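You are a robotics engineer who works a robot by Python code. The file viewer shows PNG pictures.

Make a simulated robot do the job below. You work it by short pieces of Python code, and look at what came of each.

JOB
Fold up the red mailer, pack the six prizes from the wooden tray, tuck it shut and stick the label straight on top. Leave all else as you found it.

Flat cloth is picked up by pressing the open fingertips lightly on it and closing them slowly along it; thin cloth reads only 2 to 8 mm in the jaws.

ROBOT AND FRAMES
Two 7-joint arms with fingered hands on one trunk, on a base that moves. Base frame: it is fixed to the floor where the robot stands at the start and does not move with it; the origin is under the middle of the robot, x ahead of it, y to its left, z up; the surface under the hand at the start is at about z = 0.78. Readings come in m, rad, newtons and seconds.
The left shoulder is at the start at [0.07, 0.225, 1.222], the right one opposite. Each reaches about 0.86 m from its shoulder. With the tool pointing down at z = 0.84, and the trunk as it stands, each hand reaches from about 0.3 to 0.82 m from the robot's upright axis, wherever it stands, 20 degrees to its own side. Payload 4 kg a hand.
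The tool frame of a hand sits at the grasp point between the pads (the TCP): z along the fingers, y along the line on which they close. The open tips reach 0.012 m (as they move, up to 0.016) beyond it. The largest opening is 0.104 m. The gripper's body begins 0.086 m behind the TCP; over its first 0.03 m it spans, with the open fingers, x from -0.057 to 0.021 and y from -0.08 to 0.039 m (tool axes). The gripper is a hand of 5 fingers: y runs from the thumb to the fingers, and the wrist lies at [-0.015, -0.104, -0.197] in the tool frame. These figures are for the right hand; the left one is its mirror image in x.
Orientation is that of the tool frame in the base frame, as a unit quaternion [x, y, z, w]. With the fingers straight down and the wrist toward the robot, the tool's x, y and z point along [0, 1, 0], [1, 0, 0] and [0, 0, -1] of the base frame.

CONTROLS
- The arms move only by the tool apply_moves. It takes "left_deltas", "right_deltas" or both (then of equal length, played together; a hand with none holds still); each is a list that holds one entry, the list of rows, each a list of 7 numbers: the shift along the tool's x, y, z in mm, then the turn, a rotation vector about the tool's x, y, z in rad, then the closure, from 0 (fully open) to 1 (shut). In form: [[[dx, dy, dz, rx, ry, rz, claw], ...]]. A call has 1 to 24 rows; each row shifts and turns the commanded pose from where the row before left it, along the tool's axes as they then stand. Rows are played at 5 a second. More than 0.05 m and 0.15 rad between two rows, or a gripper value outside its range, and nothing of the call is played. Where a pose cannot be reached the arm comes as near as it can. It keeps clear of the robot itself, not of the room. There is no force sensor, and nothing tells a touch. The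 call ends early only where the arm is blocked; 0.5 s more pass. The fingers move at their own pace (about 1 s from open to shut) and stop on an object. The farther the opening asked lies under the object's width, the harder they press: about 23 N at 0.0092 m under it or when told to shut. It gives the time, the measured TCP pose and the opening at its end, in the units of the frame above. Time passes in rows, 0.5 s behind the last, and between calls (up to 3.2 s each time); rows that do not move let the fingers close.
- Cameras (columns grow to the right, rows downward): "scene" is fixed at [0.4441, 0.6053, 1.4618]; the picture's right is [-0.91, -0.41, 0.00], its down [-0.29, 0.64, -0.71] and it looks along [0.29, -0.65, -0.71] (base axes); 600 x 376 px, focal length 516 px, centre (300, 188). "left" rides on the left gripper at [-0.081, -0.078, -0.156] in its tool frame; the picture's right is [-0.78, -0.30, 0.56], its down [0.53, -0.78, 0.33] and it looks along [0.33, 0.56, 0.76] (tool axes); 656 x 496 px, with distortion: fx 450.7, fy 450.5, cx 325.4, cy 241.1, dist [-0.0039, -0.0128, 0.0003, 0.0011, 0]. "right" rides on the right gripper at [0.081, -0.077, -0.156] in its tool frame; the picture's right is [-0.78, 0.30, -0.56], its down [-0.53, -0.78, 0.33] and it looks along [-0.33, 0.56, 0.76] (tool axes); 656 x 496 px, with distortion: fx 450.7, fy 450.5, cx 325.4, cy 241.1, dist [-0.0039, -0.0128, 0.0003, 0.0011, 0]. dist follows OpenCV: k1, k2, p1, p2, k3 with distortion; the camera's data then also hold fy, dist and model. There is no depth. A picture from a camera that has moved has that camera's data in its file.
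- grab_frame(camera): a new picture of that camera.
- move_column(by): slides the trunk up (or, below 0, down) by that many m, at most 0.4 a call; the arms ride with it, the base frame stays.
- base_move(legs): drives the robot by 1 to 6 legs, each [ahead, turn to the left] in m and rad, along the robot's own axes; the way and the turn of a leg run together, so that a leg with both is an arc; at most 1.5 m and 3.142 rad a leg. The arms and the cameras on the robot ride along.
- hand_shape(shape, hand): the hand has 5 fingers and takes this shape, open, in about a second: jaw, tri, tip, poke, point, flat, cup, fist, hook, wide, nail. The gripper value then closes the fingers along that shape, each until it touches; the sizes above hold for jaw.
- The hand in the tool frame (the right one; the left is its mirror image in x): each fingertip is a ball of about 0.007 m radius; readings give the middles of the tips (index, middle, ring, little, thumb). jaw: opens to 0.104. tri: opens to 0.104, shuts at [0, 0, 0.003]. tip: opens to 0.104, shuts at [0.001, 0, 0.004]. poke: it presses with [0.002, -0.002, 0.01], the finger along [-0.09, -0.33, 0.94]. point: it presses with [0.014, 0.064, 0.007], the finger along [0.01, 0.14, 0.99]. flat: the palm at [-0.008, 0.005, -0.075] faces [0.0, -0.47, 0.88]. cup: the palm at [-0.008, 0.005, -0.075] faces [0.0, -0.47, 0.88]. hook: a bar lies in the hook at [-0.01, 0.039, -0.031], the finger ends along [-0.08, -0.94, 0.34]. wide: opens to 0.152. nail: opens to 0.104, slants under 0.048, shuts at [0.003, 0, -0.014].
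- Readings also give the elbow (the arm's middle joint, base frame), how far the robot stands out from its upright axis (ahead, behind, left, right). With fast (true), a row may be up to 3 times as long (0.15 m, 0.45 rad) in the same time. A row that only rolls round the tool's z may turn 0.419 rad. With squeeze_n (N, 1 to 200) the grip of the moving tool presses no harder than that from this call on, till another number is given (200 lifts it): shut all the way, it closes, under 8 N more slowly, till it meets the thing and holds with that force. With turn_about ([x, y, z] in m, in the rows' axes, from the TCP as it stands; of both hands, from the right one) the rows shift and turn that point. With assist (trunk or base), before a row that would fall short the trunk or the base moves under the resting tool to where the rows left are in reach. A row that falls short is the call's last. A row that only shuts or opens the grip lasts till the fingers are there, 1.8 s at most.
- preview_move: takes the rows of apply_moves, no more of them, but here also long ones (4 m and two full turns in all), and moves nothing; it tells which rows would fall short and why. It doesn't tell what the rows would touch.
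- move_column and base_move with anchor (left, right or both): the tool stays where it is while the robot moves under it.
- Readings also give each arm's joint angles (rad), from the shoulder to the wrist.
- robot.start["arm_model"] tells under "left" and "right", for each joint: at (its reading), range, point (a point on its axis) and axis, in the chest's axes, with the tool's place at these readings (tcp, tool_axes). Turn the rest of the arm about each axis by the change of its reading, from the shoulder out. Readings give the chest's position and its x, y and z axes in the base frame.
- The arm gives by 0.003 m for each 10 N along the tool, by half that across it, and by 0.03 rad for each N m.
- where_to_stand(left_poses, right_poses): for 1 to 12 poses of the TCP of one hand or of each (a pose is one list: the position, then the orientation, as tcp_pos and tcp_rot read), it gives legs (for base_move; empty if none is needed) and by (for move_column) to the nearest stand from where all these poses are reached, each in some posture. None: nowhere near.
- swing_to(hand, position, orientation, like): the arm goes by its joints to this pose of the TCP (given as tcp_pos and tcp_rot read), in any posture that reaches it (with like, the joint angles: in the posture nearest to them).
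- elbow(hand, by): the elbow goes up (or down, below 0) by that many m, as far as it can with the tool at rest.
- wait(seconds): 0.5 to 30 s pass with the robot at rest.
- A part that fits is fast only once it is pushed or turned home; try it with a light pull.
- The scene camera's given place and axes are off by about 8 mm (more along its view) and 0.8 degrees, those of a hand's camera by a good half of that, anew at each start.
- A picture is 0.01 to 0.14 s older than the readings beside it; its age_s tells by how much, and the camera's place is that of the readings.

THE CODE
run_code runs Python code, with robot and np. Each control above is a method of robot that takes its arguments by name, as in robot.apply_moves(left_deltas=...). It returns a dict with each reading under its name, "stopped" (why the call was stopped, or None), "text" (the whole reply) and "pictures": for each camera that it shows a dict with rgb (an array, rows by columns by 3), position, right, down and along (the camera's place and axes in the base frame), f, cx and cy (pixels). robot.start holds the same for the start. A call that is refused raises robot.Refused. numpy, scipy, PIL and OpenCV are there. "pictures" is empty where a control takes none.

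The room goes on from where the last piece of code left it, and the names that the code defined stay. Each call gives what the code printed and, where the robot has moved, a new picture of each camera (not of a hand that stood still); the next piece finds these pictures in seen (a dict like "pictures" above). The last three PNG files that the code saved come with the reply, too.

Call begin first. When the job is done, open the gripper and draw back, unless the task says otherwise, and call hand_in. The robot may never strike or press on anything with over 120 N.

Request:
begin()

```text
The code runs in /workdir/runs/start0.
clock: 0.0
left_tcp_pos: [0.4635, 0.1216, 0.9718]
left_tcp_rot: [0.707, 0.707, 0.0, 0.0]
left_finger_gap: 0.1038
left_shape: jaw
left_fingertips: [[-0.0057, 0.0584, 0.0026], [0.0109, 0.0592, 0.0042], [0.0275, 0.0602, 0.0001], [0.0432, 0.0575, -0.0191], [-0.0002, -0.0591, 0.0016]]
left_joint angles: [0.393, 0.134, -0.419, 2.271, 0.019, -1.984, 0.447]
left_elbow: [0.2124, 0.2612, 0.925]
right_tcp_pos: [0.4641, -0.3502, 0.8726]
right_tcp_rot: [0.707, 0.707, 0.0, 0.001]
right_finger_gap: 0.1037
right_shape: jaw
right_fingertips: [[0.006, 0.0581, 0.0031], [-0.011, 0.0587, 0.004], [-0.0272, 0.0592, -0.0002], [-0.0423, 0.0573, -0.019], [-0.0004, -0.0585, 0.0018]]
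right_joint angles: [-0.031, 1.031, -0.171, 2.089, 0.661, -1.119, 0.59]
right_elbow: [0.0845, -0.505, 1.051]
trunk travel left (down, up): [-0.717, 0.223]
robot x, y, heading: [0.0032, -0.0002, -0.003]
stands out: [0.541, 0.27, 0.329, 0.587]
chest position: [-0.0003, 0.0001, 1.222]
chest axes: [[1.0, 0.0, -0.0001], [0.0, 1.0, 0.0001], [0.0001, -0.0001, 1.0]]
at 0 s; pictures: scene, right, left
```

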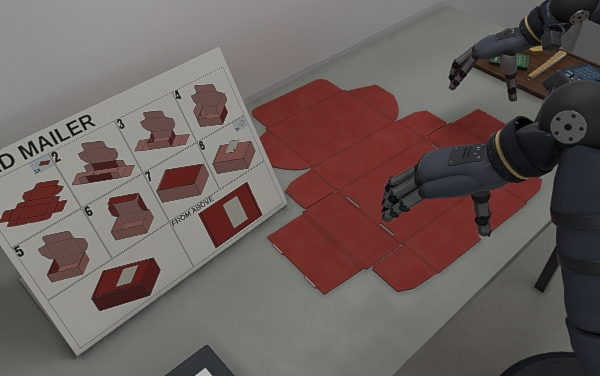

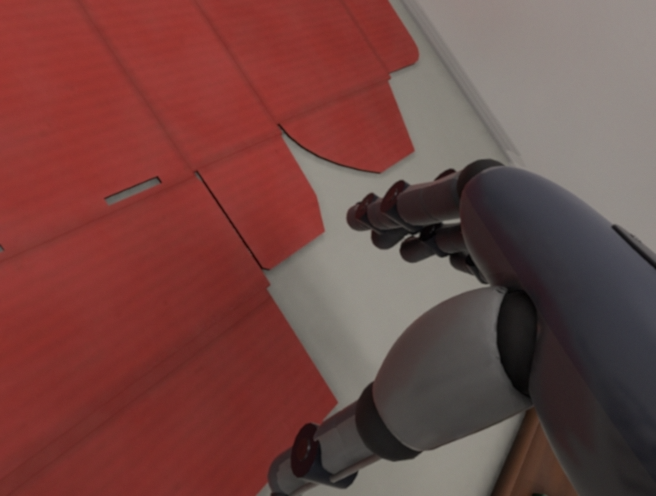

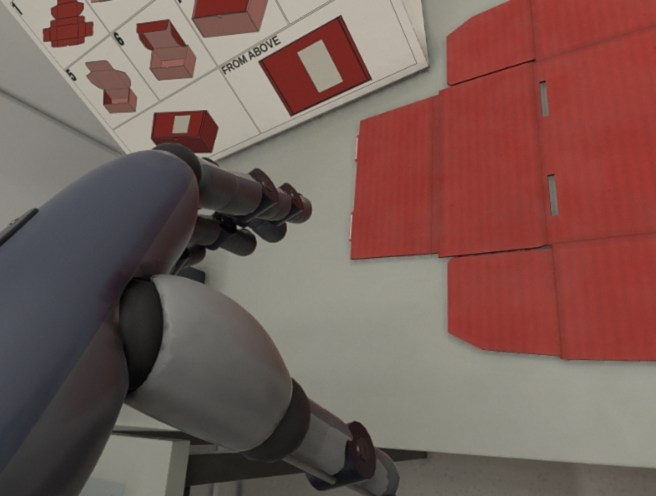

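```python
from PIL import Image
import cv2, os
print(robot.start.keys())
for k,v in robot.start['pictures'].items():
    print(k, {a:(b if a!='rgb' else b.shape) for a,b in v.items()})
print(robot.start['arm_model'])
im=robot.start['pictures']['scene']['rgb']
Image.fromarray(im).resize((1800,1128),Image.LANCZOS).save('scene_big.png')
Image.fromarray(im[40:360,0:300]).resize((1200,1280),Image.LANCZOS).save('board.png')
print(os.getcwd())
```

```text
dict_keys(['stopped', 'text', 'clock', 'left_tcp_pos', 'left_tcp_rot', 'left_finger_gap', 'left_shape', 'left_fingertips', 'left_joint angles', 'left_elbow', 'right_tcp_pos', 'right_tcp_rot', 'right_finger_gap', 'right_shape', 'right_fingertips', 'right_joint angles', 'right_elbow', 'trunk travel left (down, up)', 'robot x, y, heading', 'stands out', 'chest position', 'chest axes', 'pictures', 'arm_model'])
scene {'position': array([0.4441, 0.6053, 1.4618]), 'right': array([-0.9114, -0.4116,  0.    ]), 'down': array([-0.2905,  0.6432, -0.7084]), 'along': array([ 0.2916, -0.6457, -0.7058]), 'f': 516.5, 'cx': 300.0, 'cy': 188.0, 'age_s': 0.028, 'rgb': (376, 600, 3)}
right {'position': array([ 0.3867, -0.2706,  1.0271]), 'right': array([ 0.298 , -0.7752,  0.5571]), 'down': array([-0.7762, -0.5365, -0.3314]), 'along': array([ 0.5558, -0.3336, -0.7615]), 'f': 450.7, 'cx': 325.4, 'cy': 241.1, 'fy': 450.5, 'dist': array([-0.0039, -0.0128,  0.0003,  0.0011,  0.    ]), 'model': 'radial', 'age_s': 0.039, 'rgb': (496, 656, 3)}
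left {'position': array([0.3846, 0.0393, 1.1274]), 'right': array([-0.2955, -0.7765, -0.5565]), 'down': array([-0.7767,  0.5345, -0.3334]), 'along': array([ 0.5563,  0.3338, -0.761 ]), 'f': 450.7, 'cx': 325.4, 'cy': 241.1, 'fy': 450.5, 'dist': array([-0.0039, -0.0128,  0.0003,  0.0011,  0.    ]), 'model': 'radial', 'age_s': 0.028, 'rgb': (496, 656, 3)}
{'left': {'at': [0.39287, 0.13526, -0.41853, 2.27015, 0.0192, -1.98461, 0.44611], 'range': [[-1.15192, 2.96706], [-0.40143, 2.56563], [-2.56563, 2.56563], [0.03491, 2.51327], [-2.86234, 2.86234], [-2.00713, 2.00713], [-3.00197, 3.00197]], 'point': [[0.0698, 0.1552, 0.0001], [0.0698, 0.2252, 0.0], [0.1074, 0.2385, -0.0906], [0.2123, 0.2615, -0.296], [0.2707, 0.2193, -0.225], [0.3588, 0.136, -0.0525], [0.3919, 0.136, -0.0965]], 'axis': [[0.0, -1.0, 0.0001], [0.9238, 0.0, 0.3829], [-0.3794, -0.1347, 0.9154], [-0.3283, -0.9054, -0.2693], [-0.4177, 0.3949, -0.8183], [-0.3445, -0.9022, -0.2595], [-0.6017, 0.0, 0.7987]], 'slides': [False, False, False, False, False, False, False], 'tcp': [0.4632, 0.121, -0.2498], 'tool_axes': [[-0.0001, 1.0, -0.0001], [1.0, 0.0001, -0.0001], [-0.0001, -0.0001, -1.0]]}, 'right': {'at': [-0.03072, 1.03149, -0.17122, 2.08881, 0.66183, -1.11858, 0.58922], 'range': [[-1.15192, 2.96706], [-0.40143, 2.56563], [-2.56563, 2.56563], [0.03491, 2.51327], [-2.86234, 2.86234], [-2.00713, 2.00713], [-3.00197, 3.00197]], 'point': [[0.0698, -0.1548, 0.0001], [0.0698, -0.2248, 0.0001], [0.0683, -0.3098, -0.0507], [0.0843, -0.5063, -0.1728], [0.179, -0.4707, -0.1734], [0.3602, -0.3651, -0.1522], [0.3933, -0.3651, -0.1961]], 'axis': [[0.0, -1.0, 0.0001], [-0.9995, 0.0, 0.0307], [-0.0157, -0.8582, -0.5131], [0.1963, -0.5059, 0.84], [0.8596, 0.5009, 0.1008], [0.4447, -0.8306, 0.3351], [0.6019, 0.0001, -0.7986]], 'slides':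 [False, False, False, False, False, False, False], 'tcp': [0.4646, -0.3501, -0.3494], 'tool_axes': [[-0.0011, 1.0, -0.0006], [1.0, 0.0011, 0.0001], [0.0001, -0.0006, -1.0]]}}
/workdir/runs/start0
at 0 s; pictures: scene_big.png, board.png
```

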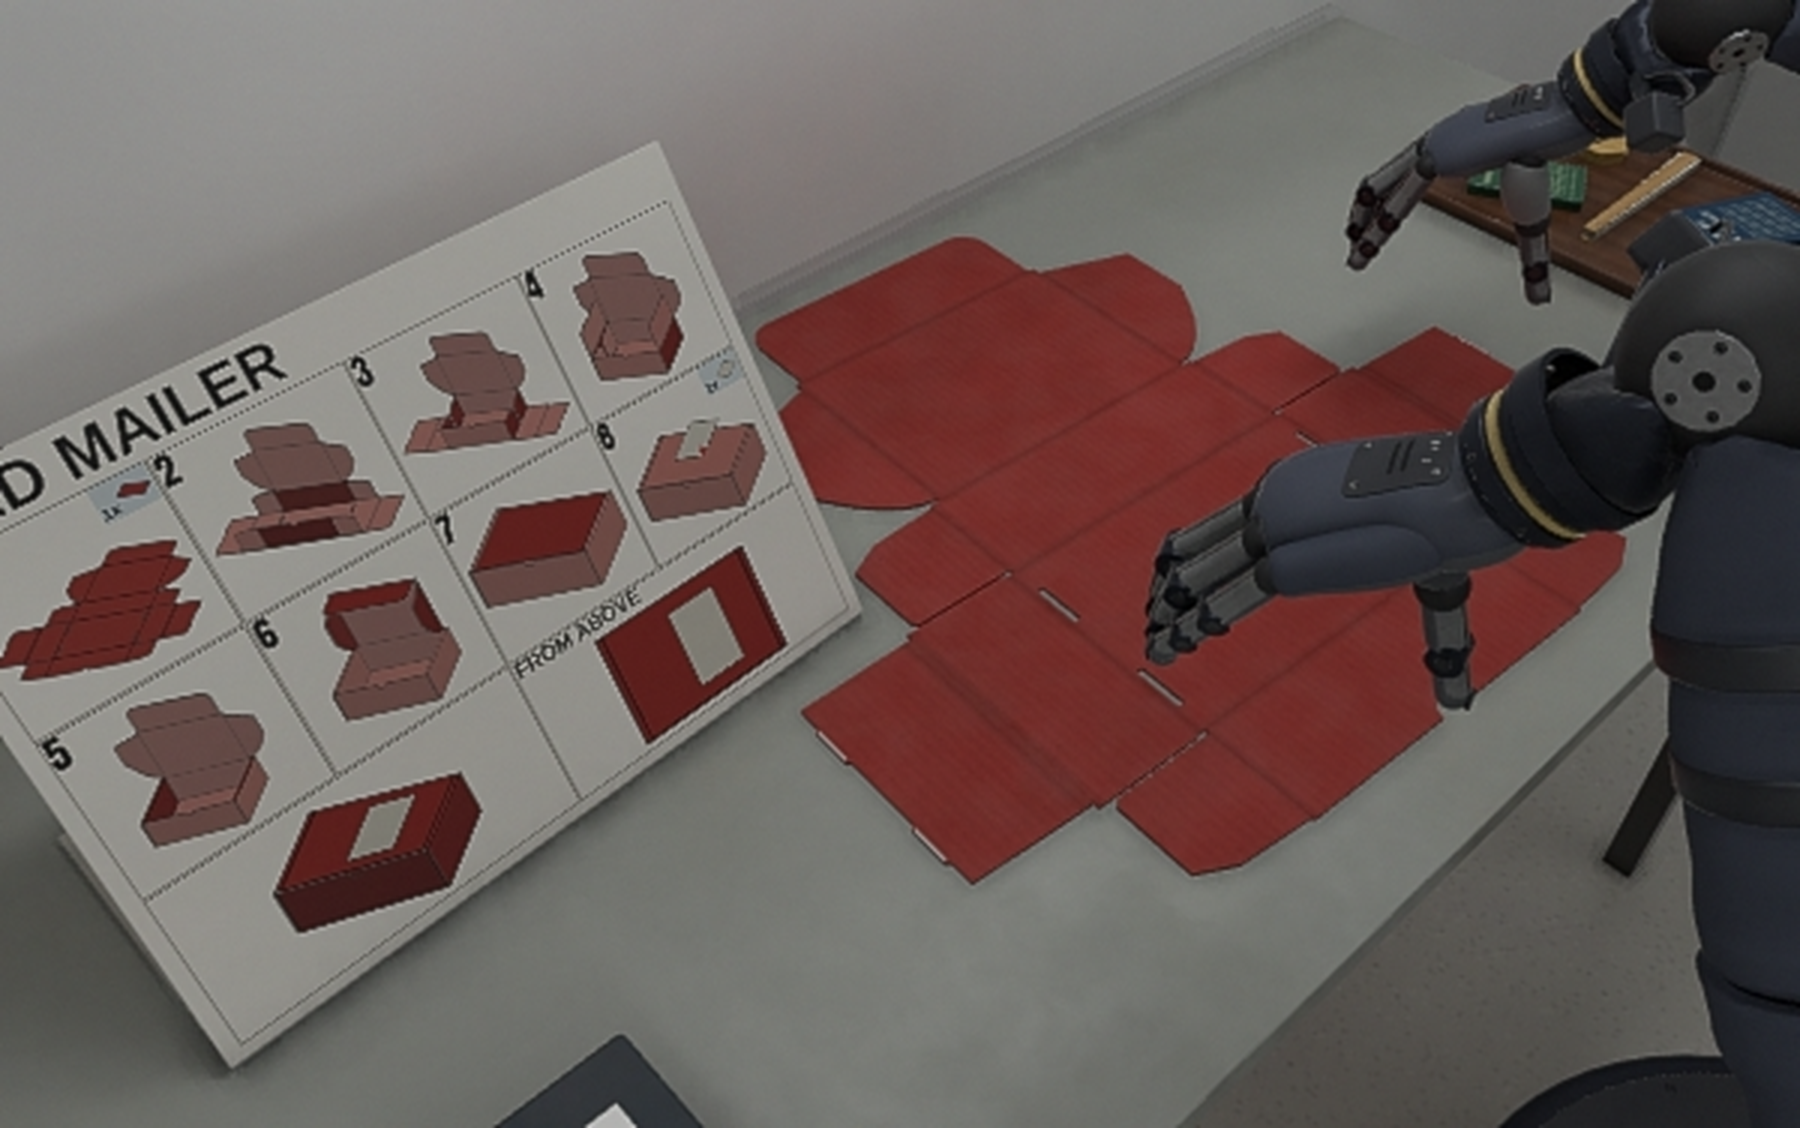

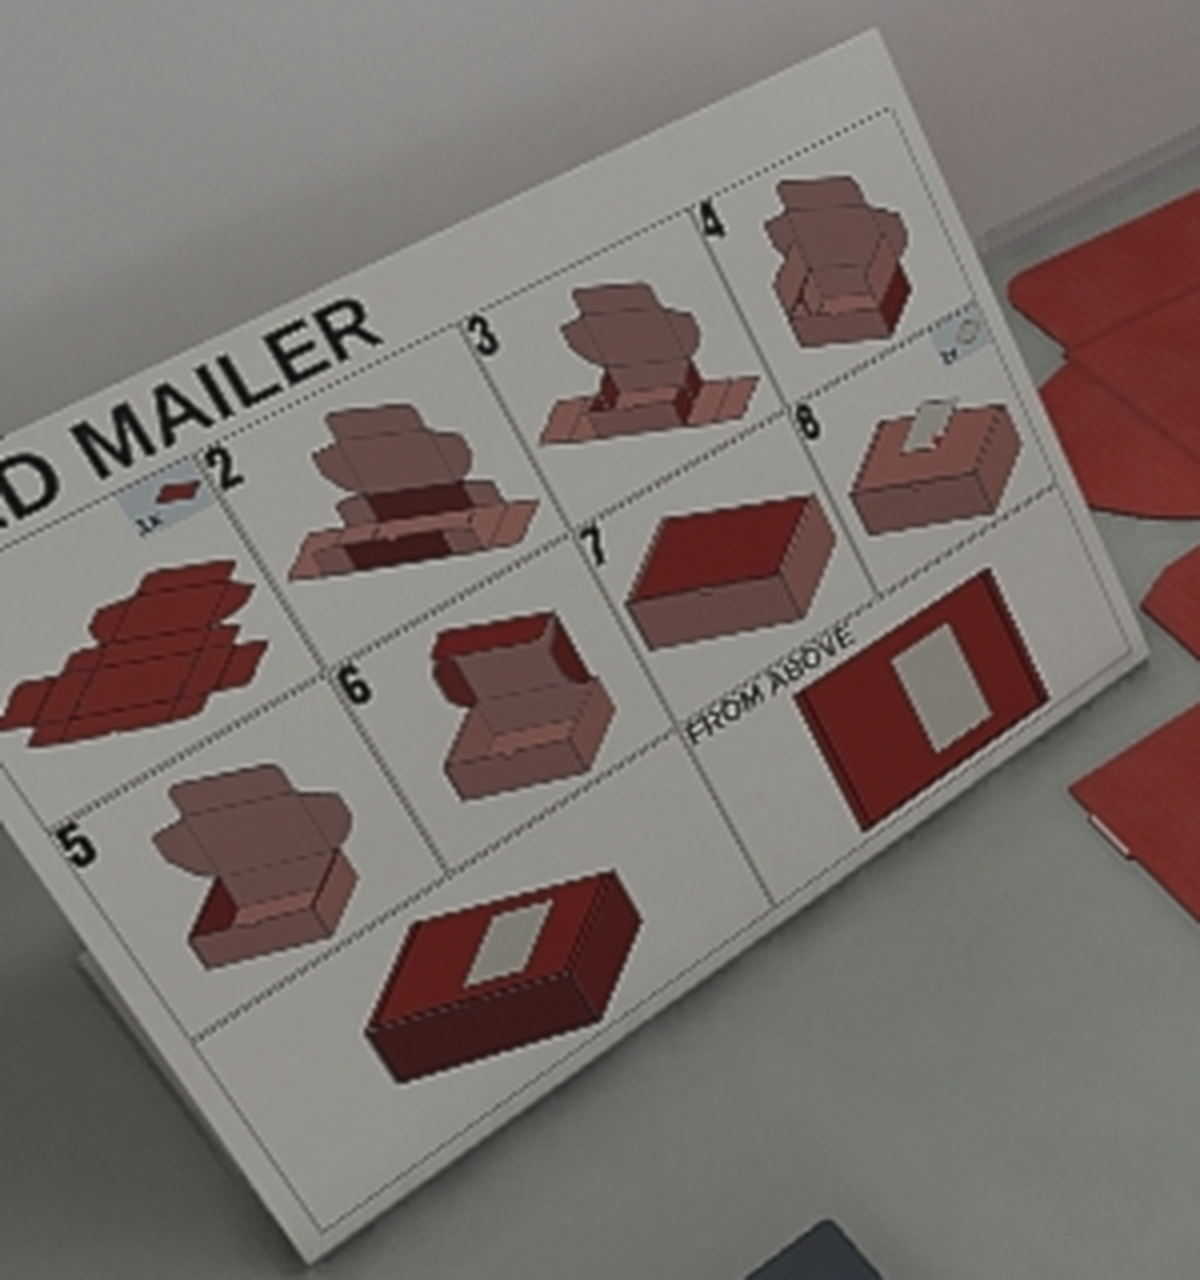

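```python
import time
lib = r'''
import numpy as np, cv2
from PIL import Image, ImageDraw
from scipy.spatial.transform import Rotation as Rot, Slerp
np.set_printoptions(precision=4, suppress=True, linewidth=160)
def nrm(v):
    v=np.array(v,float); return v/np.linalg.norm(v)
def proj(c,P):
    P=np.atleast_2d(np.array(P,float))-c['position']
    x=P@c['right'];y=P@c['down'];z=P@c['along']
    z=np.where(z>1e-4,z,np.nan)
    x=x/z;y=y/z
    if 'dist' in c:
        k1,k2,p1,p2,k3=c['dist'];r2=x*x+y*y
        s=1+k1*r2+k2*r2*r2
        s=np.where(r2<2.5,s,np.nan)
        x,y=x*s+2*p1*x*y+p2*(r2+2*x*x),y*s+p1*(r2+2*y*y)+2*p2*x*y
    return np.stack([c['cx']+c['f']*x,c['cy']+c.get('fy',c['f'])*y],-1)
def ray(c,u,v):
    x=(u-c['cx'])/c['f'];y=(v-c['cy'])/c.get('fy',c['f'])
    if 'dist' in c:
        q=cv2.undistortPoints(np.array([[[x,y]]],float),np.eye(3),np.array(c['dist'],float))[0,0];x,y=q
    return nrm(c['along']+x*c['right']+y*c['down'])
def hit(c,u,v,z=0.78):
    d=ray(c,u,v);return c['position']+d*(z-c['position'][2])/d[2]
def hitp(c,u,v,p0,n):
    d=ray(c,u,v);n=np.array(n,float);return c['position']+d*((np.array(p0)-c['position'])@n)/(d@n)
def tri(obs):
    A=np.zeros((3,3));b=np.zeros(3)
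    for c,u,v in obs:
        d=ray(c,u,v);M=np.eye(3)-np.outer(d,d);A+=M;b+=M@c['position']
    P=np.linalg.solve(A,b)
    return P,[np.round(proj(c,P)[0]-[u,v],1) for c,u,v in obs]
def ortho(c,x0,x1,y0,y1,z=0.78,s=1000,grid=0.05,gain=1.3):
    # up = +x, left = +y
    H=int((x1-x0)*s);W=int((y1-y0)*s)
    X,Y=np.meshgrid(x1-np.arange(H)/s,y1-np.arange(W)/s,indexing='ij')
    uv=proj(c,np.stack([X.ravel(),Y.ravel(),np.full(X.size,z)],1)).reshape(H,W,2)
    uv=np.nan_to_num(uv,nan=-10).astype(np.float32)
    im=cv2.remap(c['rgb'],uv[...,0],uv[...,1],cv2.INTER_CUBIC)
    im=np.clip(im.astype(float)*gain,0,255).astype(np.uint8)
    if grid:
        ov=im.copy()
        for x in np.arange(np.ceil(x0/grid-1e-6)*grid,x1+1e-6,grid):
            r=int(round((x1-x)*s));cv2.line(ov,(0,r),(W,r),(0,255,255),1);cv2.putText(im,'%.2f'%x,(2,r-2),0,0.45,(255,255,0),1);cv2.putText(ov,'%.2f'%x,(2,r-2),0,0.45,(255,255,0),1)
        for y in np.arange(np.ceil(y0/grid-1e-6)*grid,y1+1e-6,grid):
            r=int(round((y1-y)*s));cv2.line(ov,(r,0),(r,H),(0,255,255),1);cv2.putText(im,'%.2f'%y,(r+2,12),0,0.4,(255,255,0),1);cv2.putText(ov,'%.2f'%y,(r+2,12),0,0.4,(255,255,0),1)
        im=cv2.addWeighted(im,0.75,ov,0.25,0)
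    return im
def save(im,name): Image.fromarray(im).save(name)
def zoom(c,u0,v0,u1,v1,k=3,name=None,gain=1.3,step=20,pts=None,lines=None):
    im=c['rgb'][v0:v1,u0:u1]
    im=cv2.resize(im,None,fx=k,fy=k,interpolation=cv2.INTER_CUBIC)
    im=np.clip(im.astype(float)*gain,0,255).astype(np.uint8)
    T=lambda q:(int(round((q[0]-u0+0.5)*k-0.5)),int(round((q[1]-v0+0.5)*k-0.5)))
    if step:
        for u in range((u0//step+1)*step,u1,step):
            a=T((u,0))[0];cv2.line(im,(a,0),(a,8),(255,255,0),1);cv2.putText(im,str(u),(a-12,20),0,0.38,(255,255,0),1)
        for v in range((v0//step+1)*step,v1,step):
            a=T((0,v))[1];cv2.line(im,(0,a),(8,a),(255,255,0),1);cv2.putText(im,str(v),(10,a+4),0,0.38,(255,255,0),1)
    if pts is not None:
        for q in proj(c,pts):
            if np.isfinite(q).all(): cv2.circle(im,T(q),3,(0,255,0),1)
    if lines is not None:
        for L in lines:
            q=proj(c,L)
            for a,b in zip(q[:-1],q[1:]):
                if np.isfinite(a).all() and np.isfinite(b).all() and abs(a).max()<5000 and abs(b).max()<5000: cv2.line(im,T(a),T(b),(0,255,0),1,cv2.LINE_AA)
    if name: save(im,name)
    return im
'''
open('lib.py','w').write(lib); exec(lib)
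S0=robot.start['pictures']
save(ortho(S0['scene'],0.2,1.1,-0.9,0.6,s=1000),'o_scene.png')
save(ortho(S0['left'],0.25,0.9,-0.3,0.4,s=1500),'o_left.png')
save(ortho(S0['right'],0.3,1.0,-0.6,0.1,s=1500),'o_right.png')
```

```text
at 0 s; pictures: o_scene.png, o_left.png, o_right.png
```

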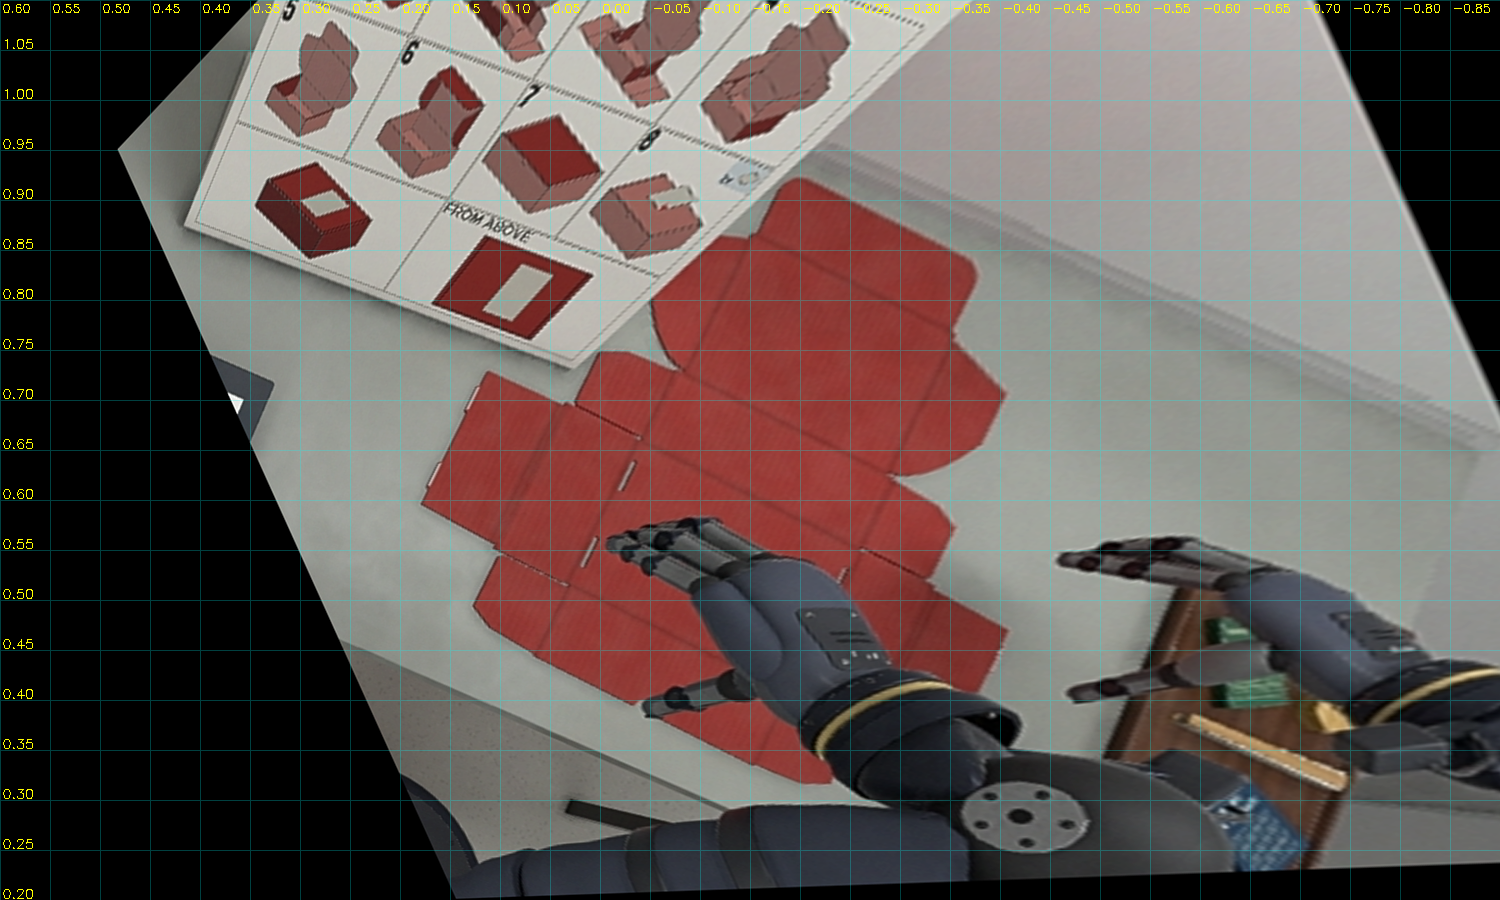

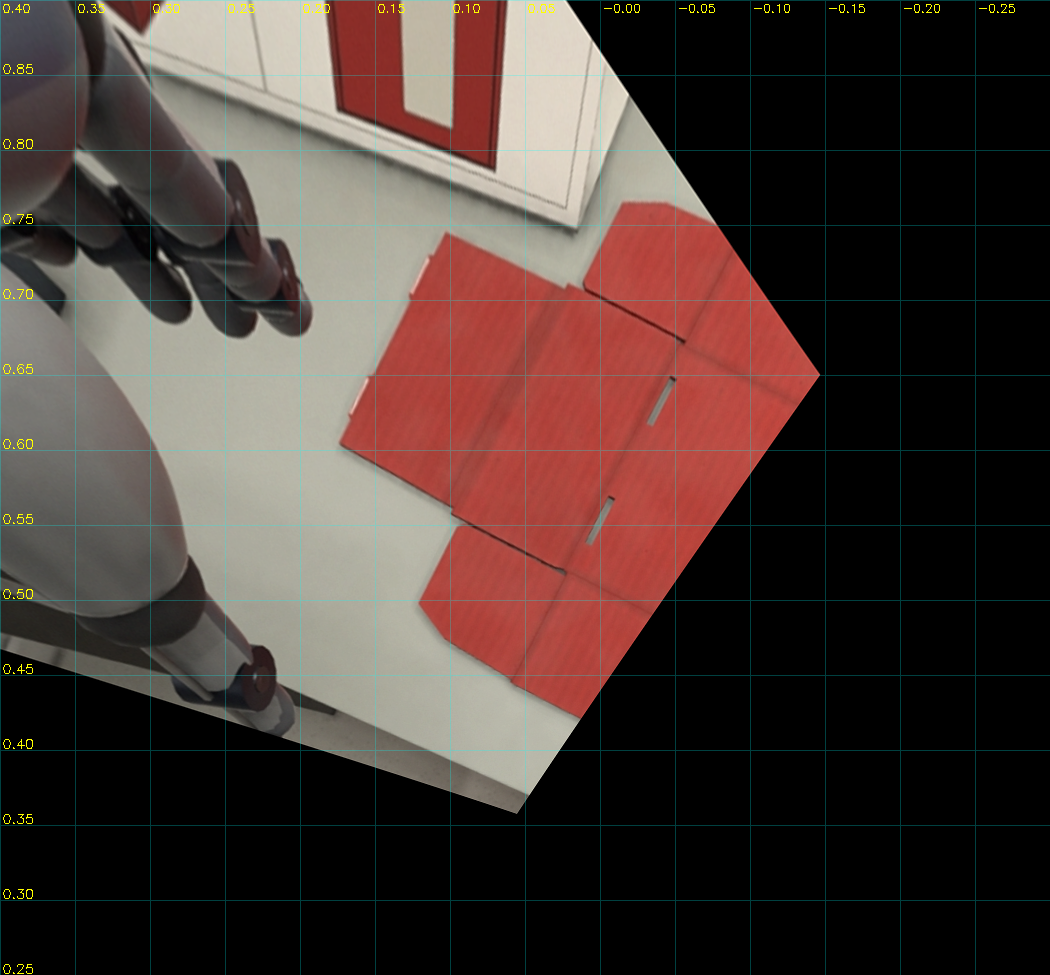

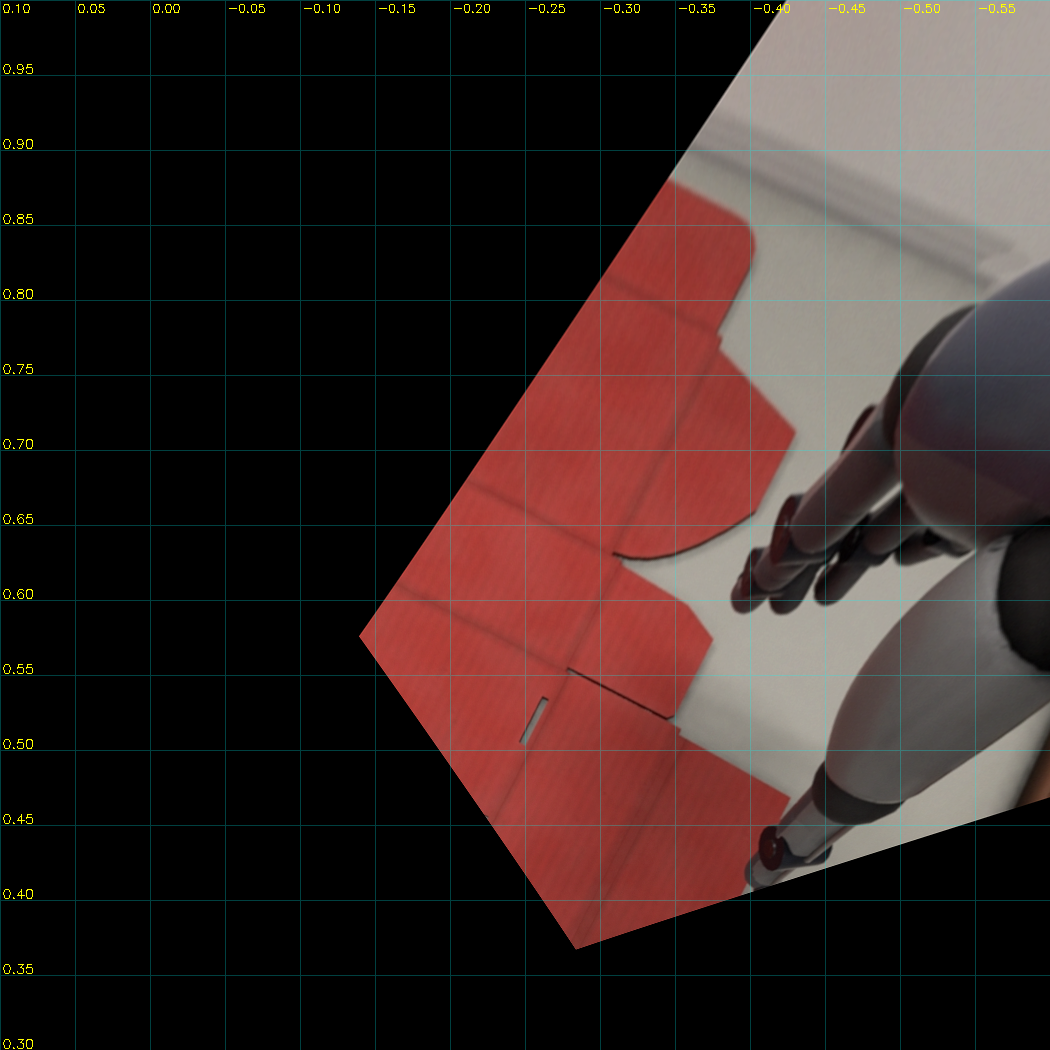

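```python
lib2 = r'''
ST={'r':robot.start}
PIC=dict(robot.start['pictures'])
GR={'left':0.0,'right':0.0}
CMD={}
def upd(r):
    ST['r']={**ST['r'],**r}
    for k,v in r.get('pictures',{}).items(): PIC[k]=v
    if r.get('stopped'): print('STOPPED:',r['stopped'])
    return r
def pose(h):
    r=ST['r'];return np.array(r[h+'_tcp_pos'],float),Rot.from_quat(r[h+'_tcp_rot']).as_matrix()
def sync(h=None):
    for k in ([h] if h else ['left','right']): CMD[k]=pose(k)
def tips(h):
    p,R=pose(h);return p+np.array(ST['r'][h+'_fingertips'])@R.T
def RZ(deg): return Rot.from_euler('z',deg,degrees=True).as_matrix()
def RX(deg): return Rot.from_euler('x',deg,degrees=True).as_matrix()
def RY(deg): return Rot.from_euler('y',deg,degrees=True).as_matrix()
def RA(ax,deg): return Rot.from_rotvec(nrm(ax)*np.radians(deg)).as_matrix()
RDOWN=np.array([[0,1,0],[1,0,0],[0,0,-1.]]).T
def Rzy(z,y):
    z=nrm(z);y=np.array(y,float);y=nrm(y-z*(y@z));return np.stack([np.cross(y,z),y,z],1)
def ang(A,B): return np.linalg.norm(Rot.from_matrix(A.T@B).as_rotvec())
def interp(a,b,t):
    rv=Rot.from_matrix(a[1].T@b[1]).as_rotvec()
    return a[0]+(b[0]-a[0])*t, a[1]@Rot.from_rotvec(rv*t).as_matrix()
def rows_from(start,seq):
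    p,R=start;rows=[]
    for (q,Q,g) in seq:
        rows.append([float(x) for x in list(R.T@(q-p)*1000)+list(Rot.from_matrix(R.T@Q).as_rotvec())+[g]]);p,R=q,Q
    return rows
def status(h=None):
    r=ST['r']
    for k in ([h] if h else ['left','right']):
        p,R=pose(k)
        s='%s p=%s gap=%.4f q=%s'%(k,p,r[k+'_finger_gap'],np.round(r[k+'_joint angles'],2))
        if k in CMD: s+=' err(mm)=%s ang=%.3f'%(np.round((p-CMD[k][0])*1000,1),ang(R,CMD[k][1]))
        print(s)
def play(L=None,Rr=None,**kw):
    n=max(len(L or []),len(Rr or []));i=0;r=None
    if L and len(L)<n: L=L+[L[-1]]*(n-len(L))
    if Rr and len(Rr)<n: Rr=Rr+[Rr[-1]]*(n-len(Rr))
    while i<n:
        a={}
        for h,S in (('left',L),('right',Rr)):
            if S: a[h+'_deltas']=[rows_from(CMD[h],S[i:i+24])]
        r=upd(robot.apply_moves(**a,**kw))
        for h,S in (('left',L),('right',Rr)):
            if S:
                e=S[i:i+24][-1];CMD[h]=(e[0].copy(),e[1].copy());GR[h]=e[2]
        if r.get('stopped'):
            print(r['text'][:600]);
            for h,S in (('left',L),('right',Rr)):
                if S: sync(h)
            return r
        i+=24
    return r
def seg(a,b,g0,g1,n): 
    return [interp(a,b,(k+1)/n)+(g0+(g1-g0)*(k+1)/n,) for k in range(n)]
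def nsteps(a,b,v,w): return max(1,int(np.ceil(max(np.linalg.norm(b[0]-a[0])/v,ang(a[1],b[1])/w)-1e-6)))
def fill(h,w,cur,g):
    p=cur[0] if w[0] is None else np.array(w[0],float)
    R=cur[1] if len(w)<2 or w[1] is None else w[1]
    gg=g if len(w)<3 or w[2] is None else w[2]
    return (p,R),gg
def plan(left=None,right=None,v=0.04,w=0.13,hold=0):
    # left/right: lists of waypoints (p,R,g), played in step
    W={'left':left,'right':right};W={h:x for h,x in W.items() if x}
    cur={h:CMD[h] for h in W};g={h:GR[h] for h in W};out={h:[] for h in W}
    for i in range(max(len(x) for x in W.values())):
        tg={h:fill(h,W[h][min(i,len(W[h])-1)],cur[h],g[h]) for h in W}
        n=max(nsteps(cur[h],tg[h][0],v,w) for h in W)
        for h in W:
            out[h]+=seg(cur[h],tg[h][0],g[h],tg[h][1],n);cur[h],g[h]=tg[h]
    for h in W: out[h]+=[out[h][-1]]*hold
    return out
def go(left=None,right=None,v=0.04,w=0.13,hold=0,**kw):
    o=plan(left,right,v,w,hold);return play(o.get('left'),o.get('right'),**kw)
def prev(h,wps):
    cur=CMD[h];g=GR[h];seq=[]
    for w in wps:
        cur,g=fill(h,w,cur,g);seq.append(cur+(g,))
    r=robot.preview_move(**{h+'_deltas':[rows_from(CMD[h],seq)]});return r['text']
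def snap(*cams):
    for c in cams or ('scene','left','right'):
        upd(robot.grab_frame(camera=c))
'''
open('lib2.py','w').write(lib2); exec(lib2)
sync()
print(prev('left',[([0.45,0.25,1.15],RDOWN)]))
print(prev('right',[([0.42,-0.40,1.1],RDOWN)]))
r=go(left=[([0.45,0.25,1.15],RDOWN)],right=[([0.42,-0.40,1.1],RDOWN)])
print(r['text']); status()
```

```text
every row is in reach
left fingertips at the last pose, as now bent (base frame): [[0.508, 0.243, 1.147], [0.509, 0.26, 1.146], [0.51, 0.277, 1.15], [0.507, 0.292, 1.169], [0.391, 0.249, 1.148]]
every row is in reach
right fingertips at the last pose, as now bent (base frame): [[0.479, -0.394, 1.097], [0.48, -0.411, 1.096], [0.48, -0.428, 1.1], [0.478, -0.443, 1.119], [0.362, -0.4, 1.098]]
clock: 2.3
left_tcp_pos: [0.4496, 0.2509, 1.1503]
left_tcp_rot: [0.707, 0.707, 0.0, 0.0]
left_finger_gap: 0.1038
left_shape: jaw
left_fingertips: [[-0.0057, 0.0584, 0.0026], [0.0109, 0.0592, 0.0042], [0.0275, 0.0602, 0.0001], [0.0432, 0.0575, -0.0191], [-0.0002, -0.0591, 0.0016]]
left_joint angles: [1.134, 0.965, -0.541, 2.278, 1.173, -1.927, 0.939]
left_elbow: [0.2552, 0.492, 1.1514]
right_tcp_pos: [0.4204, -0.3999, 1.0999]
right_tcp_rot: [0.707, 0.707, 0.0, 0.001]
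right_finger_gap: 0.1037
right_shape: jaw
right_fingertips: [[0.006, 0.0581, 0.0031], [-0.011, 0.0587, 0.004], [-0.0272, 0.0592, -0.0002], [-0.0423, 0.0573, -0.019], [-0.0004, -0.0585, 0.0018]]
right_joint angles: [-0.136, 1.328, 0.576, 2.222, 1.3, -1.503, 0.504]
right_elbow: [0.0773, -0.5484, 1.1487]
left joints allow a turn about the tool's z of: [3.84, -2.269]
right joints allow a turn about the tool's z of: [2.618, -3.491]
trunk travel left (down, up): [-0.717, 0.223]
robot x, y, heading: [0.0032, -0.0002, -0.003]
stands out: [0.525, 0.27, 0.57, 0.621]
chest position: [0.0002, 0.0012, 1.2211]
chest axes: [[1.0, 0.0, 0.0002], [0.0, 1.0, -0.0002], [-0.0002, 0.0002, 1.0]]
left p=[0.4496 0.2509 1.1503] gap=0.1038 q=[ 1.13  0.96 -0.54  2.28  1.17 -1.93  0.94] err(mm)=[-0.4  0.9  0.3] ang=0.000
right p=[ 0.4204 -0.3999  1.0999] gap=0.1037 q=[-0.14  1.33  0.58  2.22  1.3  -1.5   0.5 ] err(mm)=[ 0.4  0.1 -0.1] ang=0.002
at 2 s; pictures: scene, right, left
```

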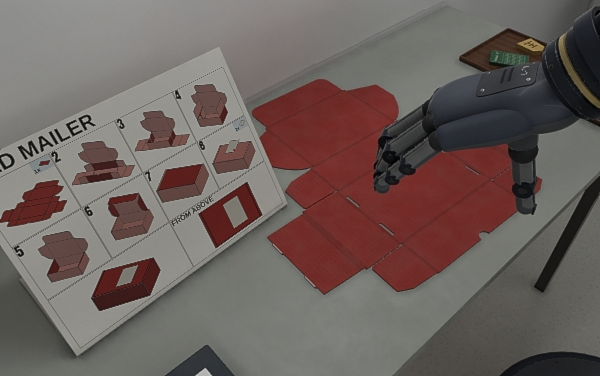

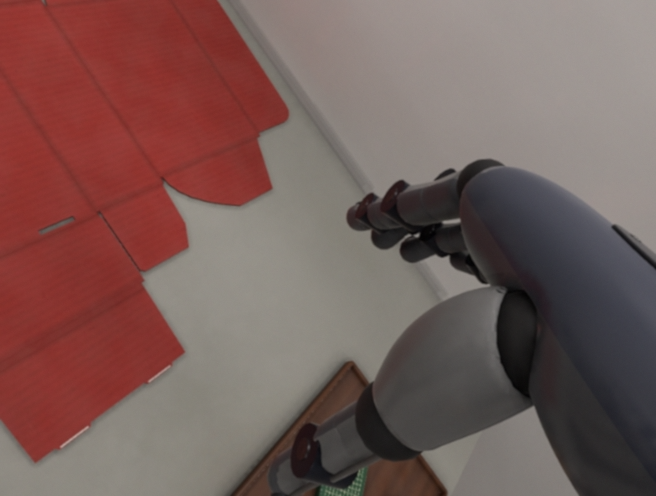

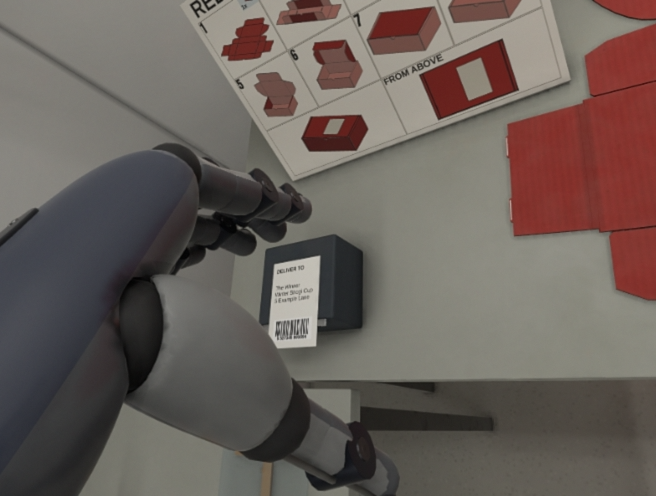

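```python
lib3 = r'''
def camtool(h):
    c=PIC[h];p,R=pose(h)
    return R.T@(c['position']-p), R.T@np.stack([c['right'],c['down'],c['along']],1)
def aim(h,target,R,dist,uv=None):
    # TCP position so that target is seen at pixel uv at that distance with tool orientation R
    t,C=CT[h]
    if uv is None: uv=(190,230) if h=='right' else (470,230)
    d=nrm([(uv[0]-325.4)/450.7,(uv[1]-241.1)/450.5,1])
    return np.array(target,float)-R@(t+C@d*dist)
'''
open('lib3.py','w').write(lib3); exec(lib3)
CT={h:camtool(h) for h in ['left','right']}
print(CT)
Rr=RZ(-25)@RY(15)@RDOWN
pr=aim('right',[0.33,-0.62,0.79],Rr,0.42); print(pr)
Rl=RY(-28)@RZ(-5)@RDOWN
pl=aim('left',[0.90,0.17,0.93],Rl,0.52,uv=(430,150)); print(pl)
print(prev('right',[(pr,Rr)])); print(prev('left',[(pl,Rl)]))
```

```text
{'left': (array([-0.2116, -0.065 ,  0.0229]), array([[-0.7765,  0.5345,  0.3338],
       [-0.2955, -0.7767,  0.5563],
       [ 0.5565,  0.3334,  0.761 ]])), 'right': (array([ 0.1294, -0.0338,  0.0726]), array([[-0.776 , -0.536 , -0.3325],
       [ 0.2988, -0.7767,  0.5547],
       [-0.5556,  0.3311,  0.7628]]))}
[ 0.2531 -0.6887  1.2597]
[0.4871 0.3805 1.1995]
right hand would fall short: row 1 (row 1: joint 1, 6 at its end (1 is at the shoulder); short by 0.057 m and 0.087 rad; another posture of the arm reaches the last pose; with assist the robot looks for a place from which the rows are in reach)
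right fingertips at the last pose, as now bent (base frame): [[0.307, -0.707, 1.242], [0.301, -0.723, 1.24], [0.295, -0.739, 1.244], [0.291, -0.753, 1.263], [0.203, -0.665, 1.273]]
every row is in reach
left fingertips at the last pose, as now bent (base frame): [[0.539, 0.369, 1.224], [0.542, 0.386, 1.224], [0.542, 0.402, 1.229], [0.531, 0.418, 1.245], [0.436, 0.385, 1.171]]
at 2 s; pictures: scene
```

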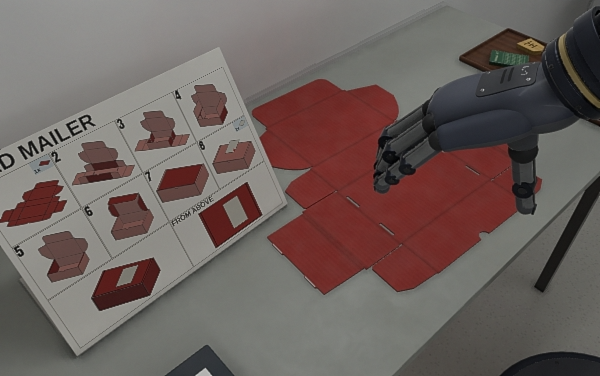

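```python
snap()
CT={h:camtool(h) for h in ['left','right']}
print(CT)
V={}  # kept views
V['a_l']=PIC['left'];V['a_r']=PIC['right'];V['a_s']=PIC['scene']
Rr=RZ(-25)@RY(15)@RDOWN
pr=aim('right',[0.33,-0.62,0.79],Rr,0.45); print(pr)
Rl=RY(-28)@RZ(-5)@RDOWN
pl=aim('left',[0.90,0.17,0.93],Rl,0.52,uv=(430,150)); print(pl)
print(prev('right',[(pr,Rr)])); print(prev('left',[(pl,Rl)]))
print(ST['r']['clock'])
```

```text
{'left': (array([-0.0822, -0.0794, -0.1548]), array([[-0.7746,  0.5372,  0.334 ],
       [-0.2983, -0.7758,  0.5561],
       [ 0.5578,  0.3311,  0.7611]])), 'right': (array([ 0.08  , -0.0772, -0.1567]), array([[-0.7775, -0.535 , -0.3307],
       [ 0.2974, -0.776 ,  0.5562],
       [-0.5543,  0.3341,  0.7624]]))}
[ 0.252 -0.632  1.056]
[0.5735 0.2503 1.0447]
every row is in reach
right fingertips at the last pose, as now bent (base frame): [[0.306, -0.65, 1.038], [0.299, -0.666, 1.037], [0.293, -0.682, 1.041], [0.29, -0.697, 1.06], [0.201, -0.608, 1.069]]
every row is in reach
left fingertips at the last pose, as now bent (base frame): [[0.625, 0.239, 1.069], [0.628, 0.255, 1.07], [0.628, 0.272, 1.074], [0.618, 0.287, 1.09], [0.522, 0.255, 1.016]]
2.3
at 2 s; pictures: scene
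```

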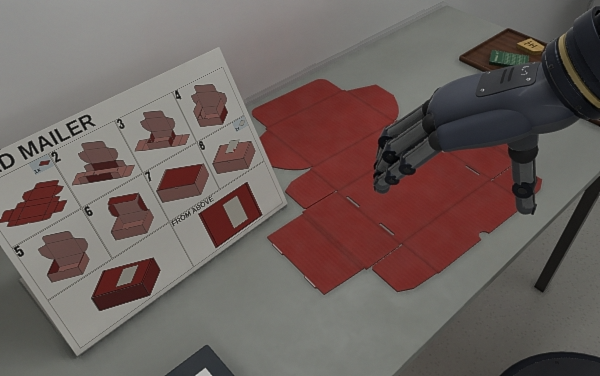

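```python
r=go(left=[(pl,Rl)],right=[(pr,Rr)]); status(); snap()
V['b_l']=PIC['left'];V['b_r']=PIC['right'];V['b_s']=PIC['scene']
zoom(PIC['left'],150,0,656,330,3,'z1.png',step=0)
zoom(PIC['right'],0,60,400,420,3,'z2.png')
```

```text
left p=[0.5743 0.2496 1.0447] gap=0.1038 q=[ 0.68  1.04 -0.7   2.19  0.38 -1.1   0.92] err(mm)=[ 0.8 -0.7  0. ] ang=0.002
right p=[ 0.2534 -0.633   1.0547] gap=0.1037 q=[-0.7   1.01  1.36  1.82  1.21 -1.81  0.05] err(mm)=[ 1.4 -1.  -1.3] ang=0.004
at 5 s; pictures: scene, right, left, z1.png, z2.png
```

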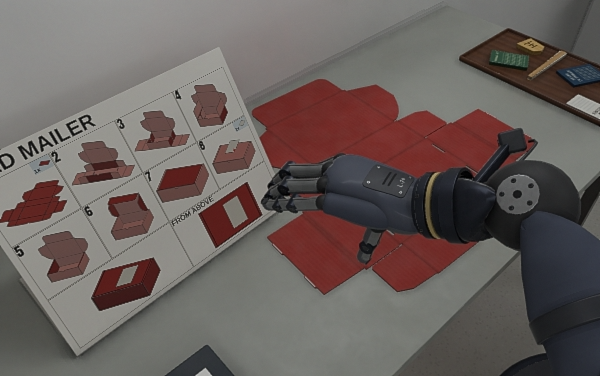

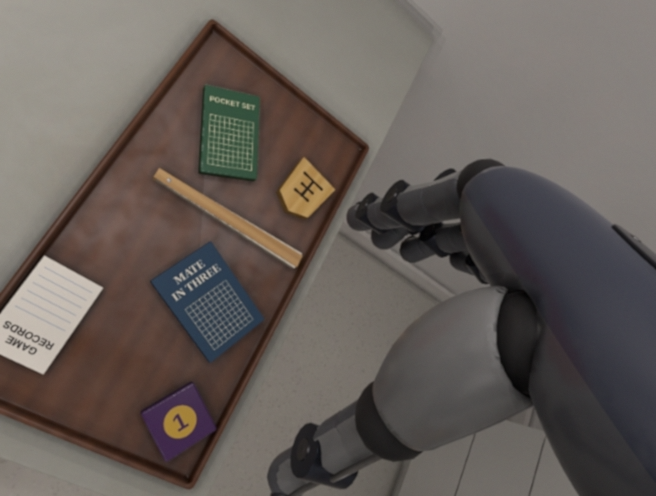

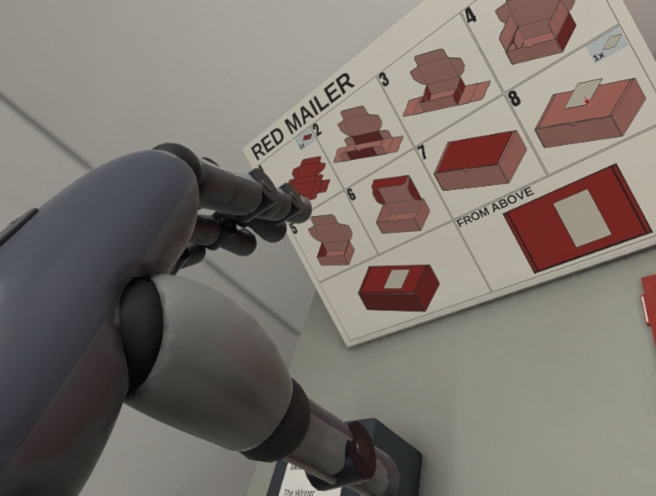

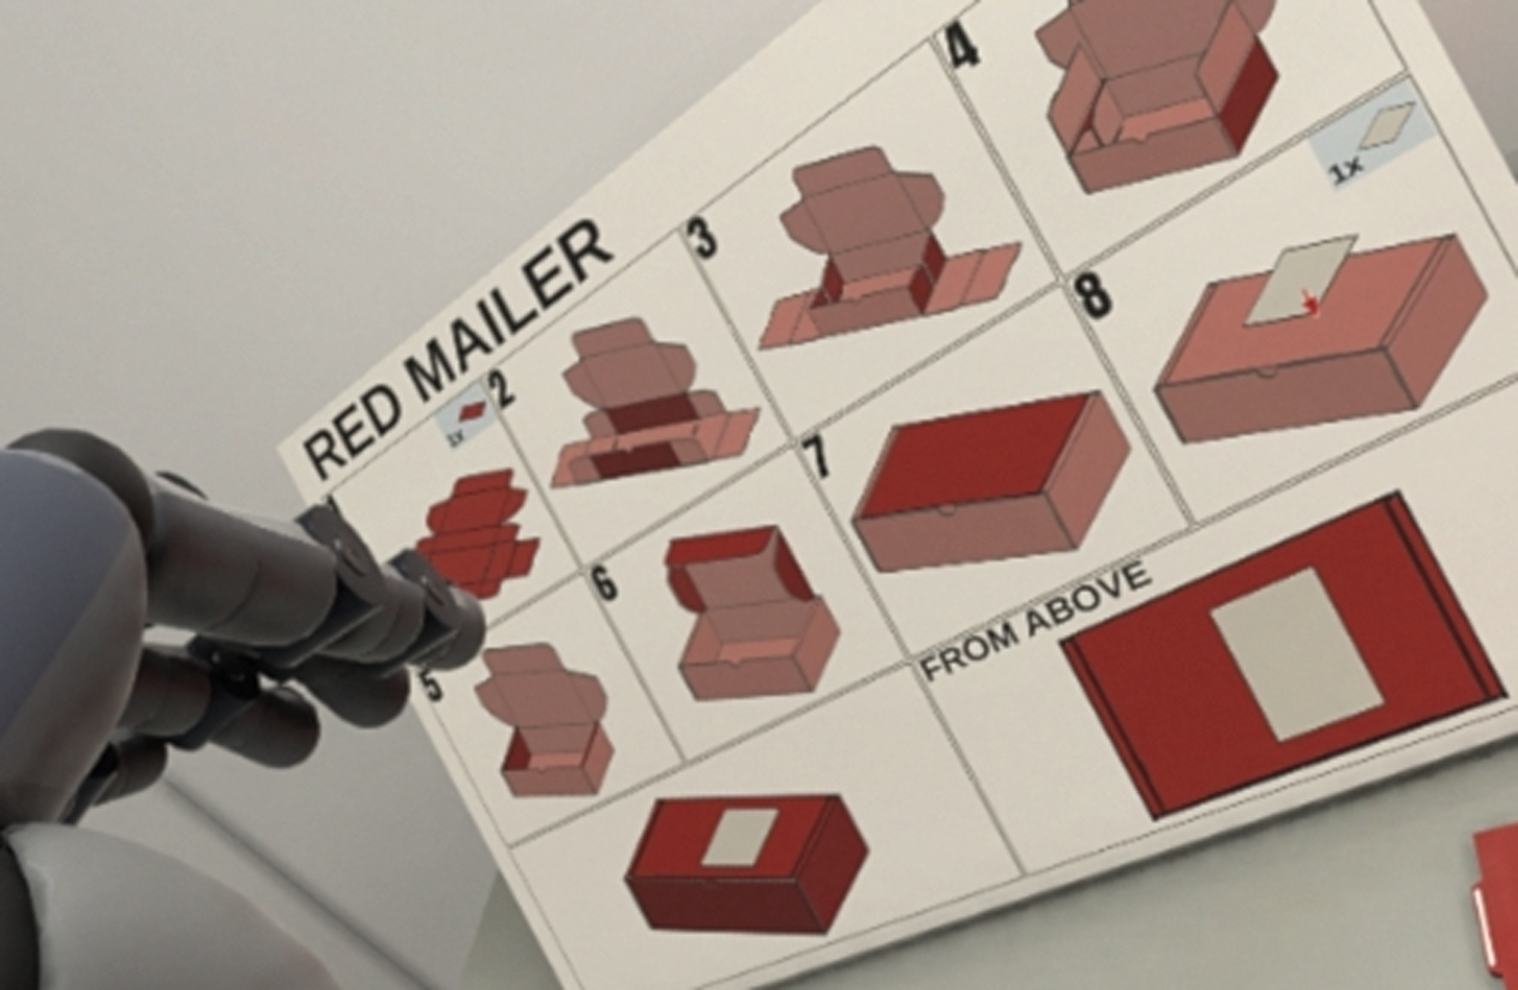

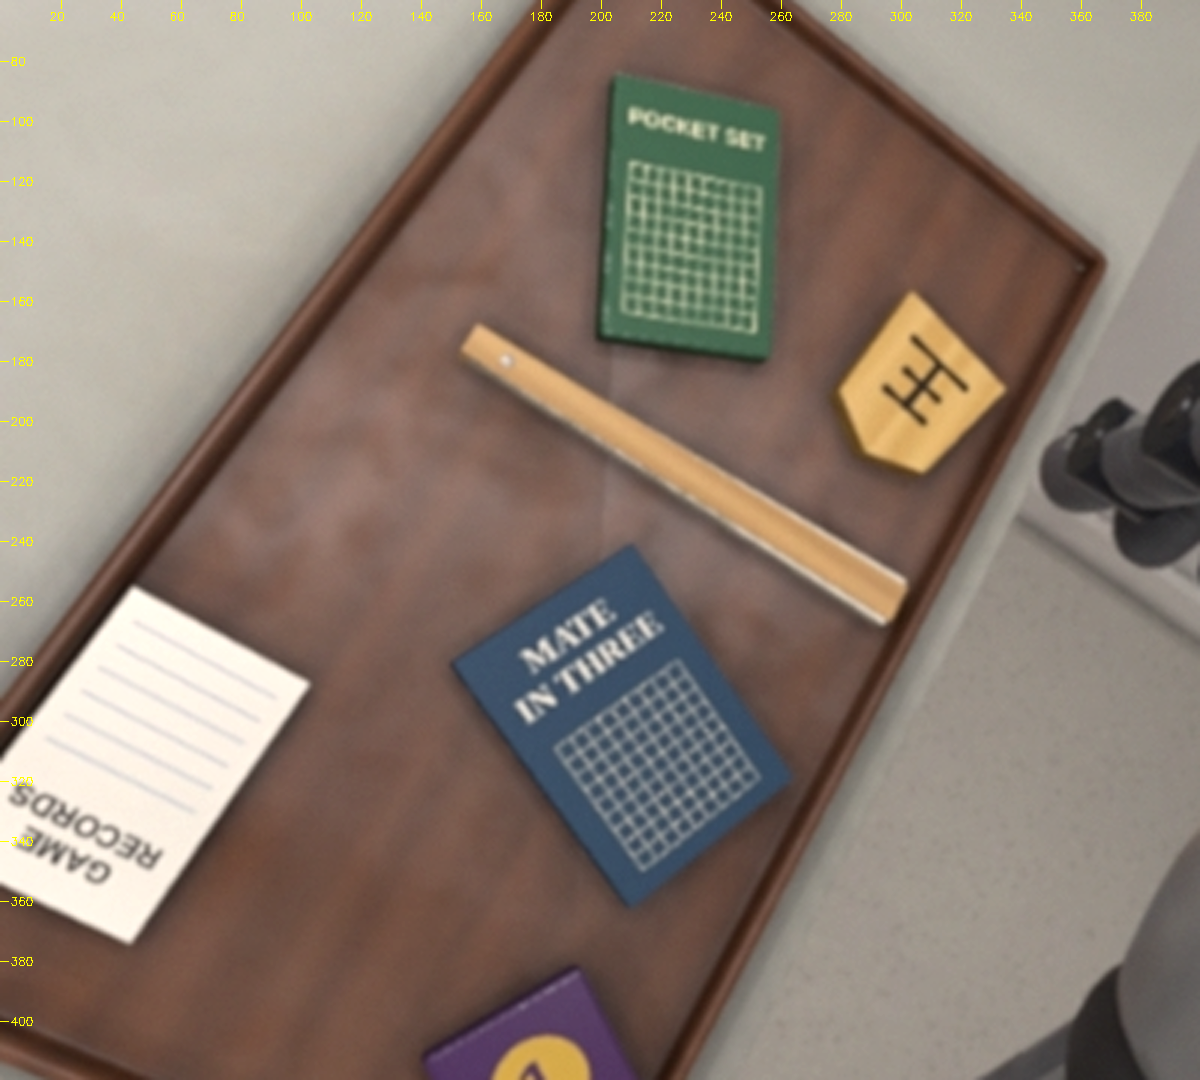

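```python
Rr=RZ(-5)@RY(10)@RDOWN
pr=aim('right',[0.55,-0.15,0.78],Rr,0.58,uv=(190,200)); print(pr)
Rl=RZ(25)@RY(5)@RDOWN
pl=aim('left',[0.56,0.42,0.8],Rl,0.45,uv=(450,250)); print(pl)
print(prev('right',[(pr,Rr)])); print(prev('left',[(pl,Rl)]))
```

```text
[ 0.3881 -0.1893  1.1535]
[0.4608 0.402  1.0544]
every row is in reach
right fingertips at the last pose, as now bent (base frame): [[0.446, -0.189, 1.141], [0.446, -0.206, 1.139], [0.445, -0.223, 1.143], [0.445, -0.238, 1.162], [0.331, -0.185, 1.162]]
every row is in reach
left fingertips at the last pose, as now bent (base frame): [[0.515, 0.42, 1.047], [0.509, 0.436, 1.046], [0.503, 0.452, 1.05], [0.495, 0.465, 1.069], [0.407, 0.376, 1.058]]
at 5 s; pictures: scene
```

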